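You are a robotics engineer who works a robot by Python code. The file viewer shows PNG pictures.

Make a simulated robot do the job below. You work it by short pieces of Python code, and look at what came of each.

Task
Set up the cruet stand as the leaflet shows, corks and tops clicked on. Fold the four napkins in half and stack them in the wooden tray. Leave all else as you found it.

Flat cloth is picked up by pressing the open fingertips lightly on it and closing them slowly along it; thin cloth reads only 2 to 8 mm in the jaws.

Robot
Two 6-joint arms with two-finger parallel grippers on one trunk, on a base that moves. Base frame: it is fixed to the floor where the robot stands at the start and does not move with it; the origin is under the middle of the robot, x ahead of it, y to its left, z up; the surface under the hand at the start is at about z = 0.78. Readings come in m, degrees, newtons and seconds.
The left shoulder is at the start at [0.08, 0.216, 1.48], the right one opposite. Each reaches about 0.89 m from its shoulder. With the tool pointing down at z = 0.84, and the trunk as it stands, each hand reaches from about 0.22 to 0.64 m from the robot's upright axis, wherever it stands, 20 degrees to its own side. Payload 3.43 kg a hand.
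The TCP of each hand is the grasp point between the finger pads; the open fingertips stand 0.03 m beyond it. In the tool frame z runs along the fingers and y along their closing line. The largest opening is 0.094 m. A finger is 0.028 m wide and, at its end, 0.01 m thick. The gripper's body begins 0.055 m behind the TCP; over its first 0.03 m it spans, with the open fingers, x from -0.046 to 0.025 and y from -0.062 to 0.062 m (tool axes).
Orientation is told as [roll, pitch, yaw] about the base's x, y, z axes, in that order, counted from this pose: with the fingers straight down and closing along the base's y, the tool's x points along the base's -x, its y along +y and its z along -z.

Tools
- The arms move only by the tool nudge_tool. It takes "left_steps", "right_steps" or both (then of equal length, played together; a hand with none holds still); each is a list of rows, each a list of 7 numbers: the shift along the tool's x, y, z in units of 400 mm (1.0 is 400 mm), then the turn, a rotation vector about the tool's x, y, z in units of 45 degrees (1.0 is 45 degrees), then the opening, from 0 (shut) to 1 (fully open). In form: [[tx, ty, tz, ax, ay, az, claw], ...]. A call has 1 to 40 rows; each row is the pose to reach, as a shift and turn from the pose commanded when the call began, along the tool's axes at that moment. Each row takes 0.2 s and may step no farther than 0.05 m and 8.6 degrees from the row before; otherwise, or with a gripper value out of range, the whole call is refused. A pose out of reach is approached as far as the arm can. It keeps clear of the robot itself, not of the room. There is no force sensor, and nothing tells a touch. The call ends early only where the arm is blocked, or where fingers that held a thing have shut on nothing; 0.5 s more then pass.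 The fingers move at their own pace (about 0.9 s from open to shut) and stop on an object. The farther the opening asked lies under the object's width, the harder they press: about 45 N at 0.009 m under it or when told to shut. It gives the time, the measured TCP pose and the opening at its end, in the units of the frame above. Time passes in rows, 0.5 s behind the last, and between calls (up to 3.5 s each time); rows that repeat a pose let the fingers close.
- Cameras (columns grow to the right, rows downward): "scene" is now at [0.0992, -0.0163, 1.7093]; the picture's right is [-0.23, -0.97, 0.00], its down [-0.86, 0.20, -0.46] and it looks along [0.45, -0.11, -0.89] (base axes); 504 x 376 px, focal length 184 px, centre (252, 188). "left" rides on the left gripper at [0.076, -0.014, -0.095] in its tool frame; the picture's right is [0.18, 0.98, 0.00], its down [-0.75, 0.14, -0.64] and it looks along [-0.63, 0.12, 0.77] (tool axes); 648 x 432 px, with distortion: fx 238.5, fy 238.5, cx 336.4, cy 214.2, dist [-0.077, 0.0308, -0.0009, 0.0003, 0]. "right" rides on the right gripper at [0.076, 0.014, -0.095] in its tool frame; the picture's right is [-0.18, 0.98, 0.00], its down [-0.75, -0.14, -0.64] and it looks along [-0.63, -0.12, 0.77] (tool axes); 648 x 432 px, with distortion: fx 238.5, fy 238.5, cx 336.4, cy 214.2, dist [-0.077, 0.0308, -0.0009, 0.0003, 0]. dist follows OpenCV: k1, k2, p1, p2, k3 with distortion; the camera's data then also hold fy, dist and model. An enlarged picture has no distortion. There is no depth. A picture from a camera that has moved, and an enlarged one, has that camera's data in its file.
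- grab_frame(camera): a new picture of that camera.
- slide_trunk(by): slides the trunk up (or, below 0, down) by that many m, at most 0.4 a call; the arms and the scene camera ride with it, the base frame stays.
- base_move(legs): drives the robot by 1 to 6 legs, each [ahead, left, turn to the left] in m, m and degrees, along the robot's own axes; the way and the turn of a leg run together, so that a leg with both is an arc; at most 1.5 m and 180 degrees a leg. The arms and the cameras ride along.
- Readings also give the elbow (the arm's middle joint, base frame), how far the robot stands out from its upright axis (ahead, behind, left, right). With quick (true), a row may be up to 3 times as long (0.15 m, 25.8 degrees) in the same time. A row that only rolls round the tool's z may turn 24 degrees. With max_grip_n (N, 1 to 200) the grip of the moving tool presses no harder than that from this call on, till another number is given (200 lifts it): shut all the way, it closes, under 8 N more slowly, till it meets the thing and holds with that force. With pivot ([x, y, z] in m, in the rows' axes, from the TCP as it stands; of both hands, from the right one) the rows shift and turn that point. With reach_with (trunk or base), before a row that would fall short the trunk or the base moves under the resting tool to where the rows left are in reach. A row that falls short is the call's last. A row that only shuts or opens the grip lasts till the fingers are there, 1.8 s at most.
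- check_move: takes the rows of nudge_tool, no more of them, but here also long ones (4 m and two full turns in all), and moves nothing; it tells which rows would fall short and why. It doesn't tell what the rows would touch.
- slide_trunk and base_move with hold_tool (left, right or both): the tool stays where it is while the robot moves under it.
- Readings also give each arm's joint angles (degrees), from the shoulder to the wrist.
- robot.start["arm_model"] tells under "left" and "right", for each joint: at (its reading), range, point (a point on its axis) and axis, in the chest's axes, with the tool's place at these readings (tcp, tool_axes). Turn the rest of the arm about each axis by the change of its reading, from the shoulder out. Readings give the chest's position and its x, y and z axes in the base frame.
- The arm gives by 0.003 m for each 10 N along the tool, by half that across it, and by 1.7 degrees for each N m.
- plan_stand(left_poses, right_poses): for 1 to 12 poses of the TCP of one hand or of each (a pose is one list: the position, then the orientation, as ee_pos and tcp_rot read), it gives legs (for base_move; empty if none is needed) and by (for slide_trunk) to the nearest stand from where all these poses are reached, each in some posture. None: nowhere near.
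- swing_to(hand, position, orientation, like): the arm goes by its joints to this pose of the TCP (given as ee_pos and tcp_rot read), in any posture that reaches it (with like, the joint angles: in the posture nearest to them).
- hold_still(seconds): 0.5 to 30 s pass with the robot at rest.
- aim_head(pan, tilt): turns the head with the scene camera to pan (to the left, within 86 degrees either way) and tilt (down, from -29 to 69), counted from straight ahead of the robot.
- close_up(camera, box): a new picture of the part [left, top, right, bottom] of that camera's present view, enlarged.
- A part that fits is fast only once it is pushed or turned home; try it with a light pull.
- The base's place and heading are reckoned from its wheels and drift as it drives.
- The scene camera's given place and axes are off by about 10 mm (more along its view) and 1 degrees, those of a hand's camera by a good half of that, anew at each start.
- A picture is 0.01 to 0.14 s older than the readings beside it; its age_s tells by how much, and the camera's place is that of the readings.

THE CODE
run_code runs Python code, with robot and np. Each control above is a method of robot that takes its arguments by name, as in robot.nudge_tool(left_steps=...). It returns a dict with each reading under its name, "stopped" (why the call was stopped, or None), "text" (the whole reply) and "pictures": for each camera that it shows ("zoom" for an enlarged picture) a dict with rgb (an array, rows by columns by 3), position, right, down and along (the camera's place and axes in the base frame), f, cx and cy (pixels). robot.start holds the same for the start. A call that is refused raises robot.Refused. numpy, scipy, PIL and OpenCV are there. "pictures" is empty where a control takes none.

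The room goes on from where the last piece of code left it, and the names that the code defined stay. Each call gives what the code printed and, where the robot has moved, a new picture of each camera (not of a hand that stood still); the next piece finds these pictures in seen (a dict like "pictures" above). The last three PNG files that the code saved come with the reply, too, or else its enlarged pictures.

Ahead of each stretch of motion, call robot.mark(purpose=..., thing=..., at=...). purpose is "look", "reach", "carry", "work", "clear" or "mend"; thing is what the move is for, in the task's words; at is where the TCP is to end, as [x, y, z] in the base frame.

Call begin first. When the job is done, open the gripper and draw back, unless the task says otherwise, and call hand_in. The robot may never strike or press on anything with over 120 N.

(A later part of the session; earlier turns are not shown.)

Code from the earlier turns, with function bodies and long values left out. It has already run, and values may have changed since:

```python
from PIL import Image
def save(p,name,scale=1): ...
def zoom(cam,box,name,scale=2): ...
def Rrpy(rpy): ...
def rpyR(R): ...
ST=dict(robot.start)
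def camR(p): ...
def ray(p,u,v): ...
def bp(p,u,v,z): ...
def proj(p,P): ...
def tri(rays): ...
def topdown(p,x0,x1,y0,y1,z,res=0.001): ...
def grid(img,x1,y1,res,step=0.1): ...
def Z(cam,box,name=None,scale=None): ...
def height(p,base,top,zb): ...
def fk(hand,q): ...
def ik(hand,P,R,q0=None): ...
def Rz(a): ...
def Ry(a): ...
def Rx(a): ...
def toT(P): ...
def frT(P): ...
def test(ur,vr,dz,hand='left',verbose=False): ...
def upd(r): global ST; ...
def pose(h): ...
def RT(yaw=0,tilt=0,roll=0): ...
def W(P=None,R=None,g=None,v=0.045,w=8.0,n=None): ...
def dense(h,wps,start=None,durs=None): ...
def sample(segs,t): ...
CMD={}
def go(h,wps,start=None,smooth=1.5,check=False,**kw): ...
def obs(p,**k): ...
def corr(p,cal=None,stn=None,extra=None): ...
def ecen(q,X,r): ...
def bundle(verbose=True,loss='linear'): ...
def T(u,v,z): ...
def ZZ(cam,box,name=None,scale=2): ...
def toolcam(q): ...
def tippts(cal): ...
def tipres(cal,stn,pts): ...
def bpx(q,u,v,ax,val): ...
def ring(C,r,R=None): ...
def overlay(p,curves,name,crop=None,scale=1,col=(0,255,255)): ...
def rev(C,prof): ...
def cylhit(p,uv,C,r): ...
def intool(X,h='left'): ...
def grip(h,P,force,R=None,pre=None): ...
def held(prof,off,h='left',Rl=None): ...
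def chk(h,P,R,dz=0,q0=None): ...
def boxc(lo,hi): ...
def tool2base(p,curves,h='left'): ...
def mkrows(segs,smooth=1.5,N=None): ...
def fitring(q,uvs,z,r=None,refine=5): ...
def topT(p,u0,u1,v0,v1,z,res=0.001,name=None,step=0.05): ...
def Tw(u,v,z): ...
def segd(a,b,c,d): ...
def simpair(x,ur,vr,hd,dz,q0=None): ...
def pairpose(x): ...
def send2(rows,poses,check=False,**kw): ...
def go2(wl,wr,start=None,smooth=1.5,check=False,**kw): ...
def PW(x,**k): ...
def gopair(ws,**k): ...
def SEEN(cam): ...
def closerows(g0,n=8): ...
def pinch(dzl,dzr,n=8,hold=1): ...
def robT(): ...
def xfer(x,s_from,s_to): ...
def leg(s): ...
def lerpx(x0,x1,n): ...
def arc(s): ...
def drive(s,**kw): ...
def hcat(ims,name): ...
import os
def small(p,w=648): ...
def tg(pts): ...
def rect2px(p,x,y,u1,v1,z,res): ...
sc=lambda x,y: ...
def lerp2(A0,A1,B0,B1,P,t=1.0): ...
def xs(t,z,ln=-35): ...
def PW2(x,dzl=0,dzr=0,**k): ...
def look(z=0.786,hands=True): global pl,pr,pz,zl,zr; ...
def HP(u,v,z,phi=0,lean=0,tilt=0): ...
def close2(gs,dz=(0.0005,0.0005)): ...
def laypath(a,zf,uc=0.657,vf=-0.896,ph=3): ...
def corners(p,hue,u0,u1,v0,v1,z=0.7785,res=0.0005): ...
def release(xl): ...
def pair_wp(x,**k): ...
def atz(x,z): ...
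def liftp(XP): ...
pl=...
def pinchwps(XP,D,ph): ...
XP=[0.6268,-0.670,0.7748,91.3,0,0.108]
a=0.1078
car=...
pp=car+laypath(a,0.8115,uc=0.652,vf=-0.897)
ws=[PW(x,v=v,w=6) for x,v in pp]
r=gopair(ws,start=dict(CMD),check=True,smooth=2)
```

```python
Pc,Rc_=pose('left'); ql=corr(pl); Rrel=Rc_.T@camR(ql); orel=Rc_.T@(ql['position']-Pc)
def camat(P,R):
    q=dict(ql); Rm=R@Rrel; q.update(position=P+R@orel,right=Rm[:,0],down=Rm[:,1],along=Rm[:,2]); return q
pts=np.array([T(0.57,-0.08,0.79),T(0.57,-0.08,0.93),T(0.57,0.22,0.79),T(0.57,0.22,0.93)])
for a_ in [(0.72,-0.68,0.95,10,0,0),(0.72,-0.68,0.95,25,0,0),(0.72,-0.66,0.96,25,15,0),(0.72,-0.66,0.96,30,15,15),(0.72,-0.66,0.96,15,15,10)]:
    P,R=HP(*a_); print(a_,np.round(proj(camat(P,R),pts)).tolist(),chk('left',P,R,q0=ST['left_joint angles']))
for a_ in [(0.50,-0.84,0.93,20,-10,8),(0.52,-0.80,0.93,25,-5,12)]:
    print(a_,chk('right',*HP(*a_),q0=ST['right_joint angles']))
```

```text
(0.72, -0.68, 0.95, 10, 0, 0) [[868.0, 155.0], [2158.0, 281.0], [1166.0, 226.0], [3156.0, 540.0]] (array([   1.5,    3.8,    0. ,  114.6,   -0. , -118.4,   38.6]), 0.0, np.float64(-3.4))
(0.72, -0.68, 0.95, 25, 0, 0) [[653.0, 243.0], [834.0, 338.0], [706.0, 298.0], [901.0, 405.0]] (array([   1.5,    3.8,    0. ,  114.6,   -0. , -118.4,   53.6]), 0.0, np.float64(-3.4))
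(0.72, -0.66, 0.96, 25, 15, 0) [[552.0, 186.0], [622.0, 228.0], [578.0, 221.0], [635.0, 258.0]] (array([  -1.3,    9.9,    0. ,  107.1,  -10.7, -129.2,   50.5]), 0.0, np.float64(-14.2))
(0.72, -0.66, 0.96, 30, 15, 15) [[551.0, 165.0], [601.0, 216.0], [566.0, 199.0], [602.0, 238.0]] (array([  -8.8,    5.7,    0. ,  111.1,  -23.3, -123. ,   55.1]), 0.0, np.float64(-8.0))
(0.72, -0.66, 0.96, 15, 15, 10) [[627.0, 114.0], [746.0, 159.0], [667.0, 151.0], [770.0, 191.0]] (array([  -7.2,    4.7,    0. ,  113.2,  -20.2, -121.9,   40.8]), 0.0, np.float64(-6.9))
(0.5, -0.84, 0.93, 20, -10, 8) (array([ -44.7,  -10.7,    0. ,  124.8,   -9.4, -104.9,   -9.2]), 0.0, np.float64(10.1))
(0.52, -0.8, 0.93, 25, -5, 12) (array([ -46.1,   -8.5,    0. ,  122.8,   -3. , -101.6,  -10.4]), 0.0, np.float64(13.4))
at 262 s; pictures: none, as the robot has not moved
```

```python
ws,x3=release(pp[-1][0])
LF=HP(0.70,-0.62,0.905,45,0,0); RF=HP(0.515,-0.79,0.925,32,-5,10)
print(np.round(proj(camat(*LF),pts)).tolist(),chk('left',*LF,q0=ST['left_joint angles']),chk('right',*RF,q0=ST['right_joint angles']))
wl=[w[0] for w in ws]+[W(*HP(0.75,-0.82,0.885,12,-20),g=0.04,v=0.03,w=7),W(*LF,g=0.094,v=0.04,w=7)]
wr=[w[1] for w in ws]+[W(*HP(0.54,-0.86,0.885,10,-22),g=0.04,v=0.03,w=7),W(*RF,g=0.094,v=0.04,w=7)]
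r=go2(wl,wr,start=dict(CMD),check=True,smooth=1)
if 'every row' in r['text']:
    robot.mark(purpose='clear',thing='pink napkin',at=[float(x) for x in RF[0]])
    go2(wl,wr,start=dict(CMD),smooth=1)
    pz=ZZ('scene',[200,155,290,222],'a.png',2)
    pl=SEEN('left'); uv=proj(corr(pl),pts); print(np.round(uv))
    x0,y0=np.clip(uv.min(0)-45,0,None); x1,y1=np.minimum(uv.max(0)+45,[648,432])
    zl=ZZ('left',[int(x0),int(y0),int(x1),int(y1)],'l.png',2)
    zr=ZZ('right',[0,0,330,260],'r.png',2)
```

```text
[[533.0, 306.0], [592.0, 390.0], [544.0, 351.0], [591.0, 421.0]] (array([   9.3,   -5.1,    0. ,  115.9,   -0. , -110.8,   65.7]), 0.0, np.float64(4.2)) (array([ -47.5,   -7.9,    0. ,  121.6,   -2.3, -102.7,  -15.8]), 0.0, np.float64(12.3))
15 every row is in reach
left 15 T [ 0.7004 -0.6208  0.9394] err [ 0.4 -0.8  0.4] rot [-0.3, 0.1, 30.9] open 0.094 q [9.4, -5.1, 0.0, 116.1, 0.2, -110.7, 65.8]
right 15 T [ 0.5084 -0.7913  0.9579] err [-0.  -0.6 -0.5] rot [-5.0, -10.3, 18.5] open 0.094 q [-47.3, -8.1, 0.0, 121.7, -2.2, -102.4, -15.7]
t 266.1 chest z 1.4297
[[533. 307.]
 [592. 391.]
 [544. 352.]
 [591. 423.]]
at 266 s; pictures: scene, right, left, a.png, l.png, r.png
```

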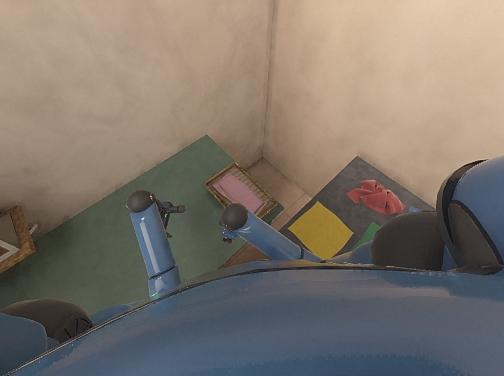

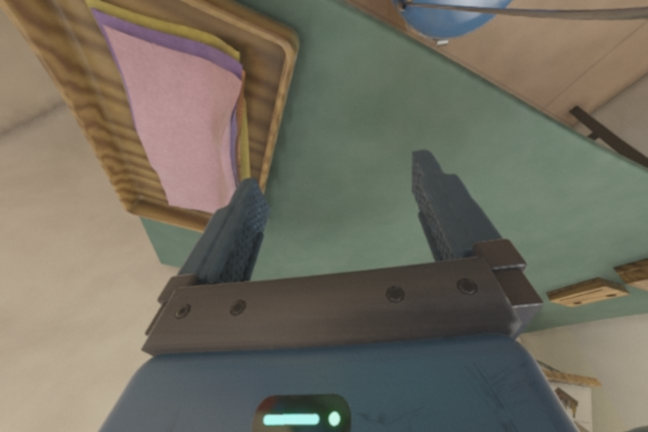

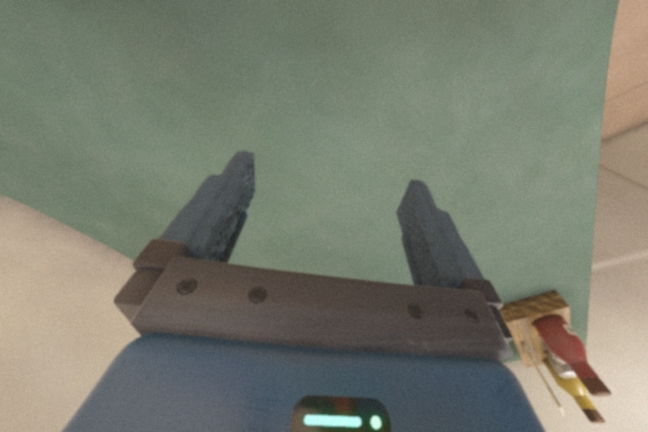

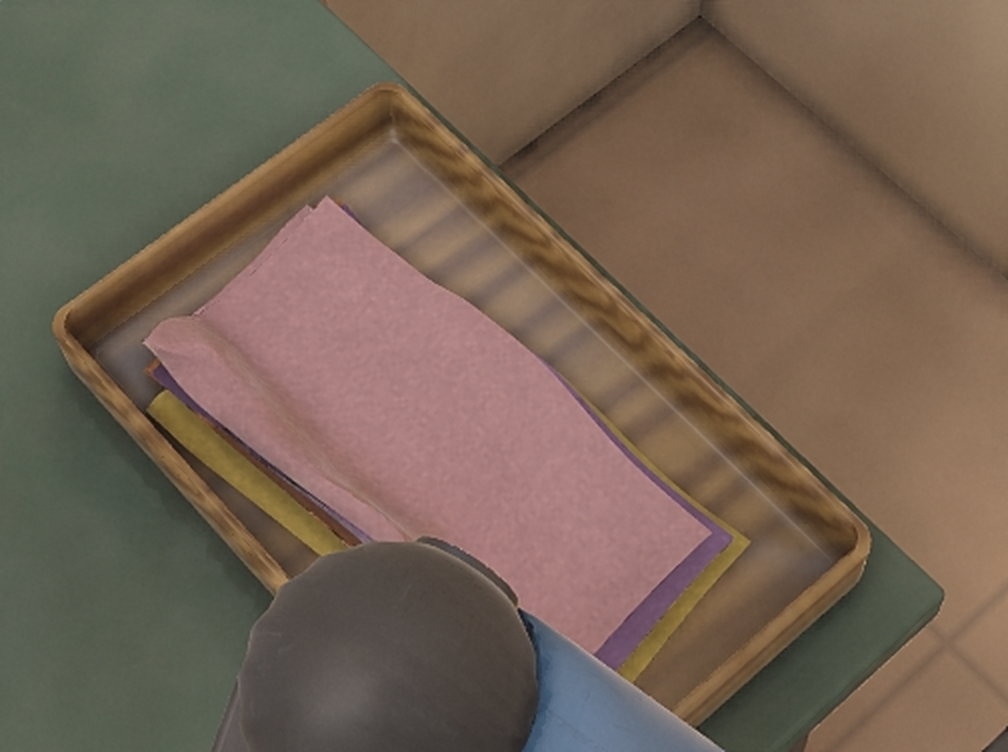

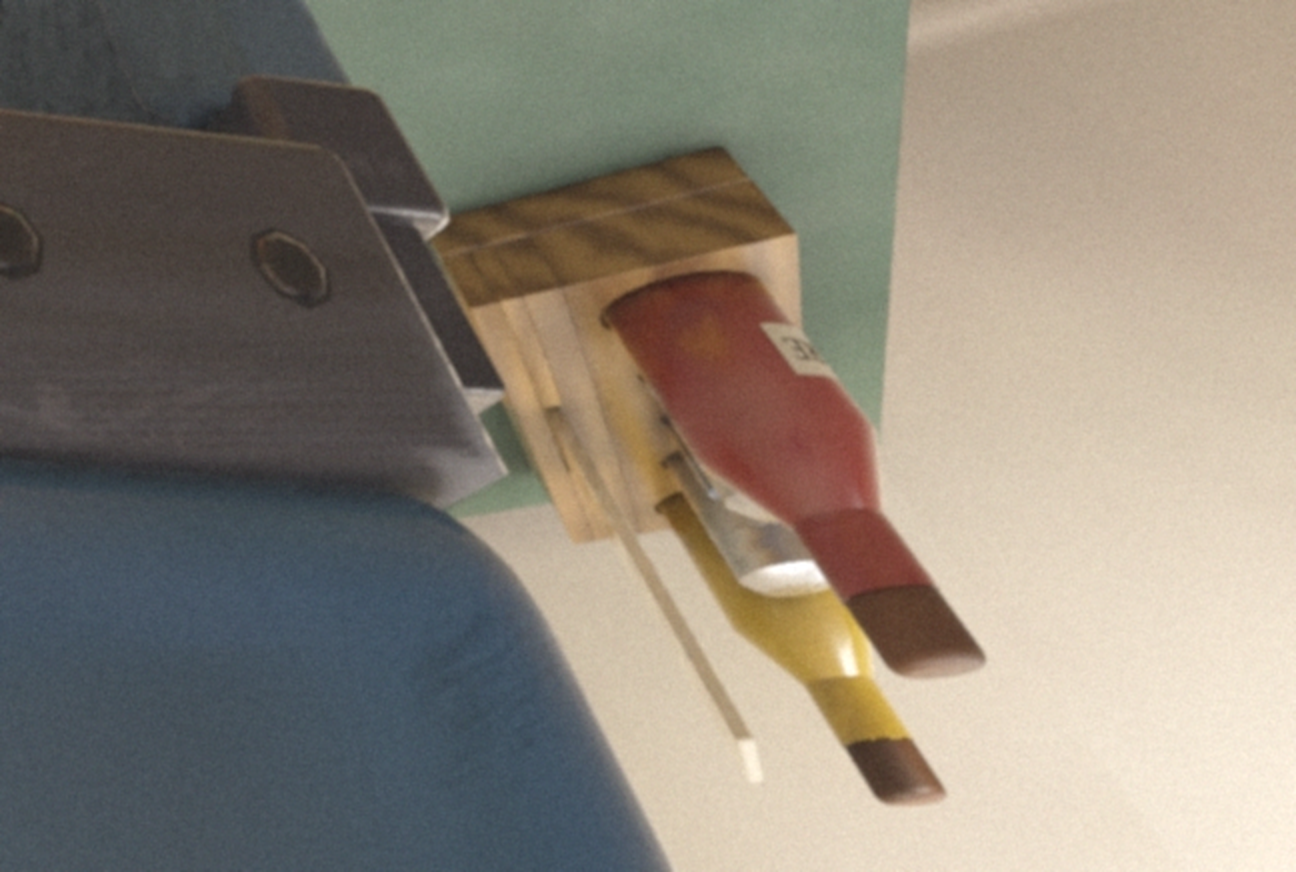

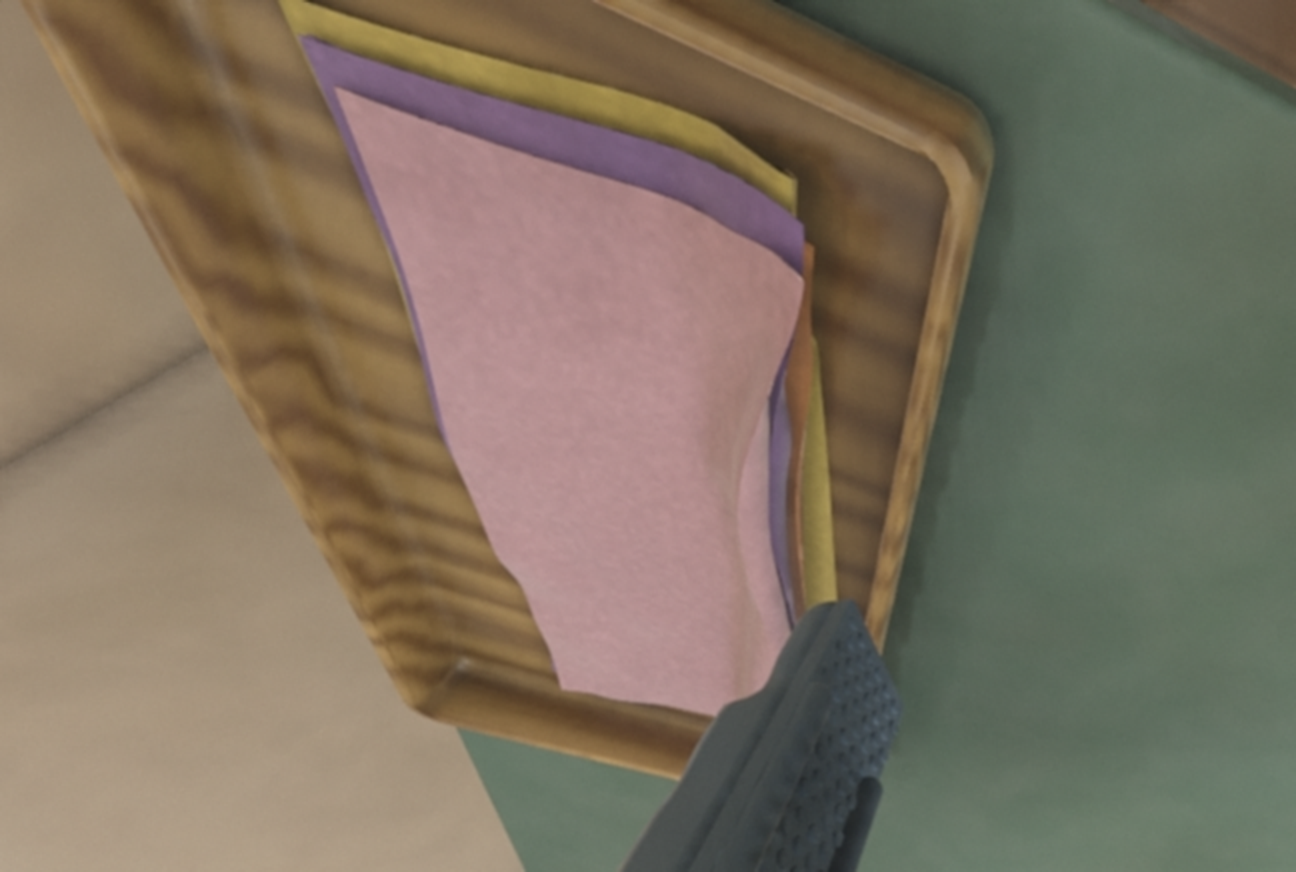

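```python
pz=ZZ('scene',[207,166,257,204],'a.png',2)
zr2=ZZ('right',[150,60,280,230],'r.png',2)
ims=[]
for z in (0.80,0.812):
    for p in (pz,zr2):
        topT(p,0.60,0.82,-0.95,-0.85,z,0.0003,'t.png',0.02); ims.append(Image.open('t.png').copy())
hcat(ims,'b.png'); os.remove('t.png')
```

```text
at 266 s; pictures: a.png, r.png, b.png
```

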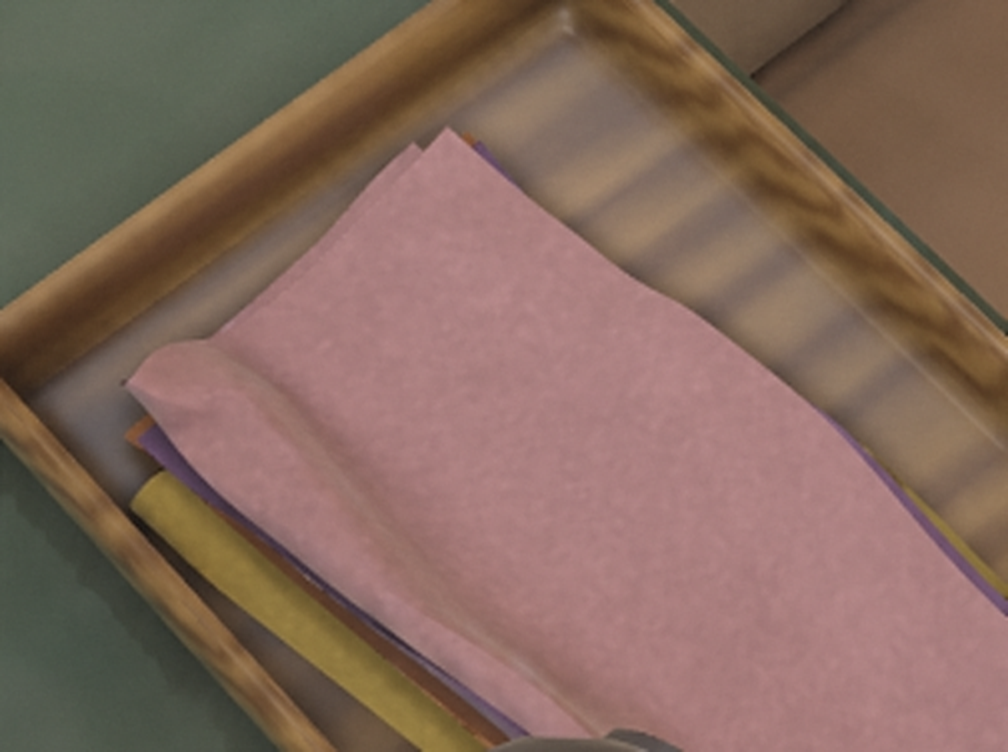

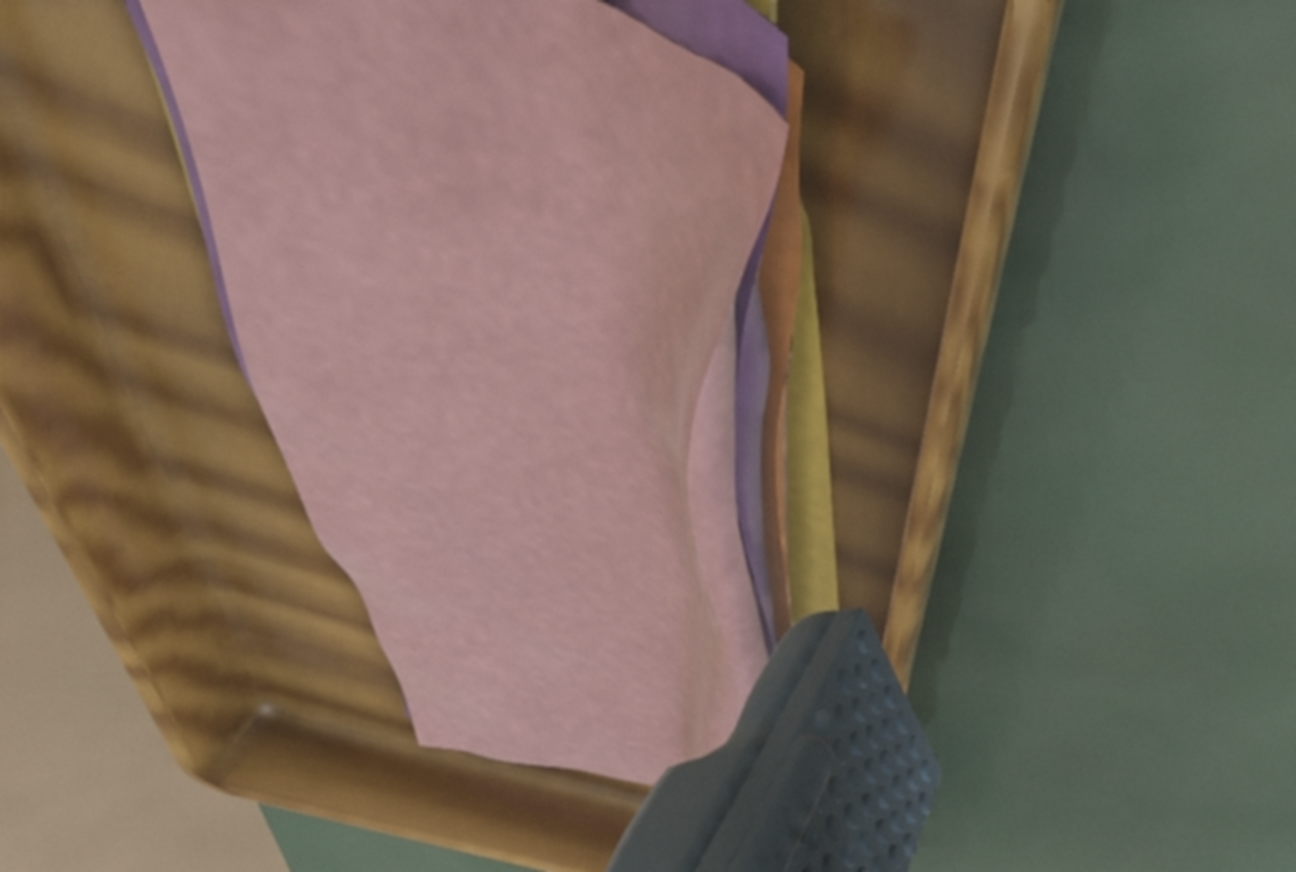

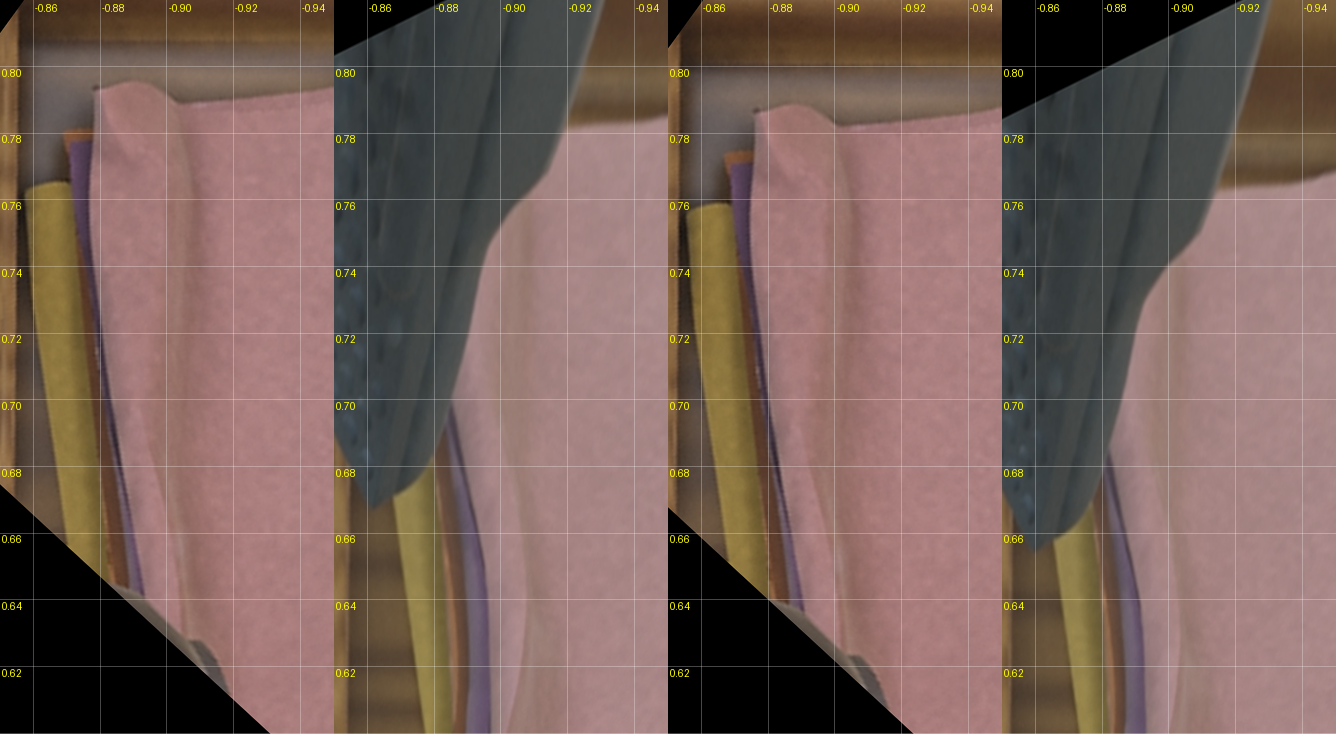

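```python
pg=ZZ('scene',[265,145,435,272],'a.png',2)
topT(pg,-0.15,0.5,-1.7,-0.85,0.778,0.001,'b.png',0.1)
```

```text
at 266 s; pictures: a.png, b.png
```

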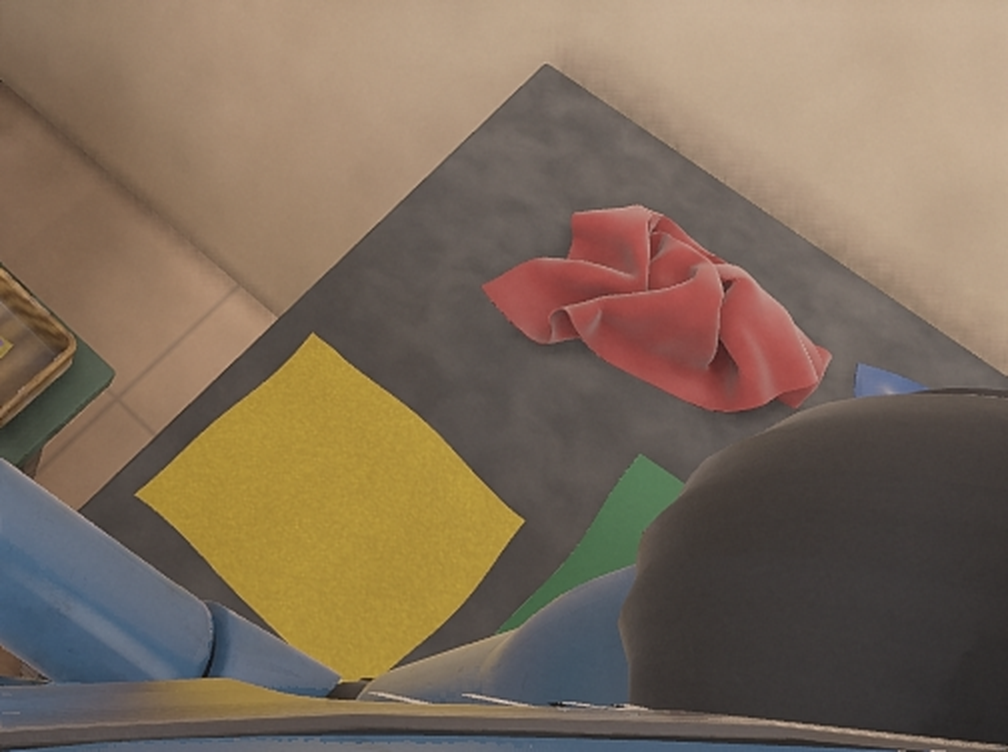

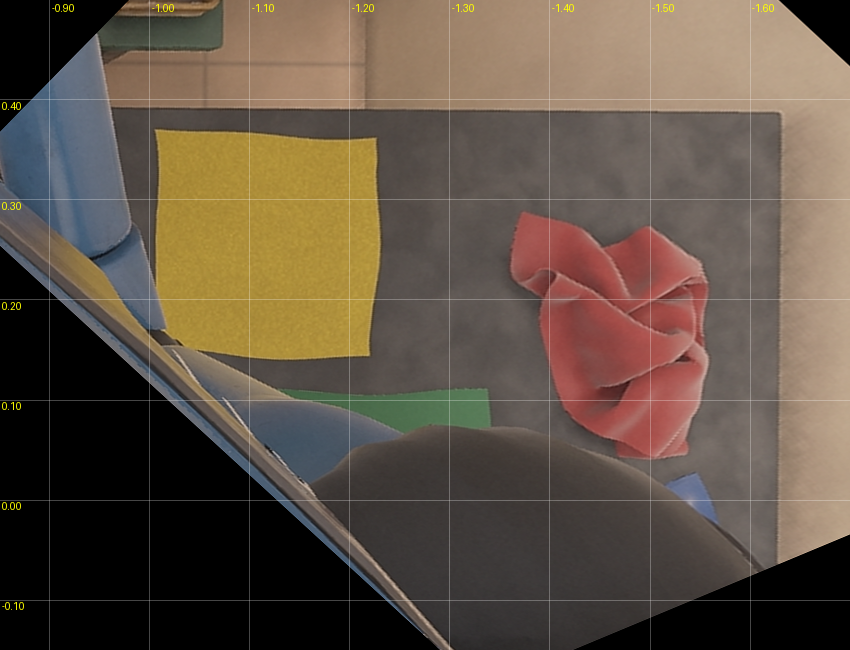

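Request:
hand_in()

```text
Handed in.
```

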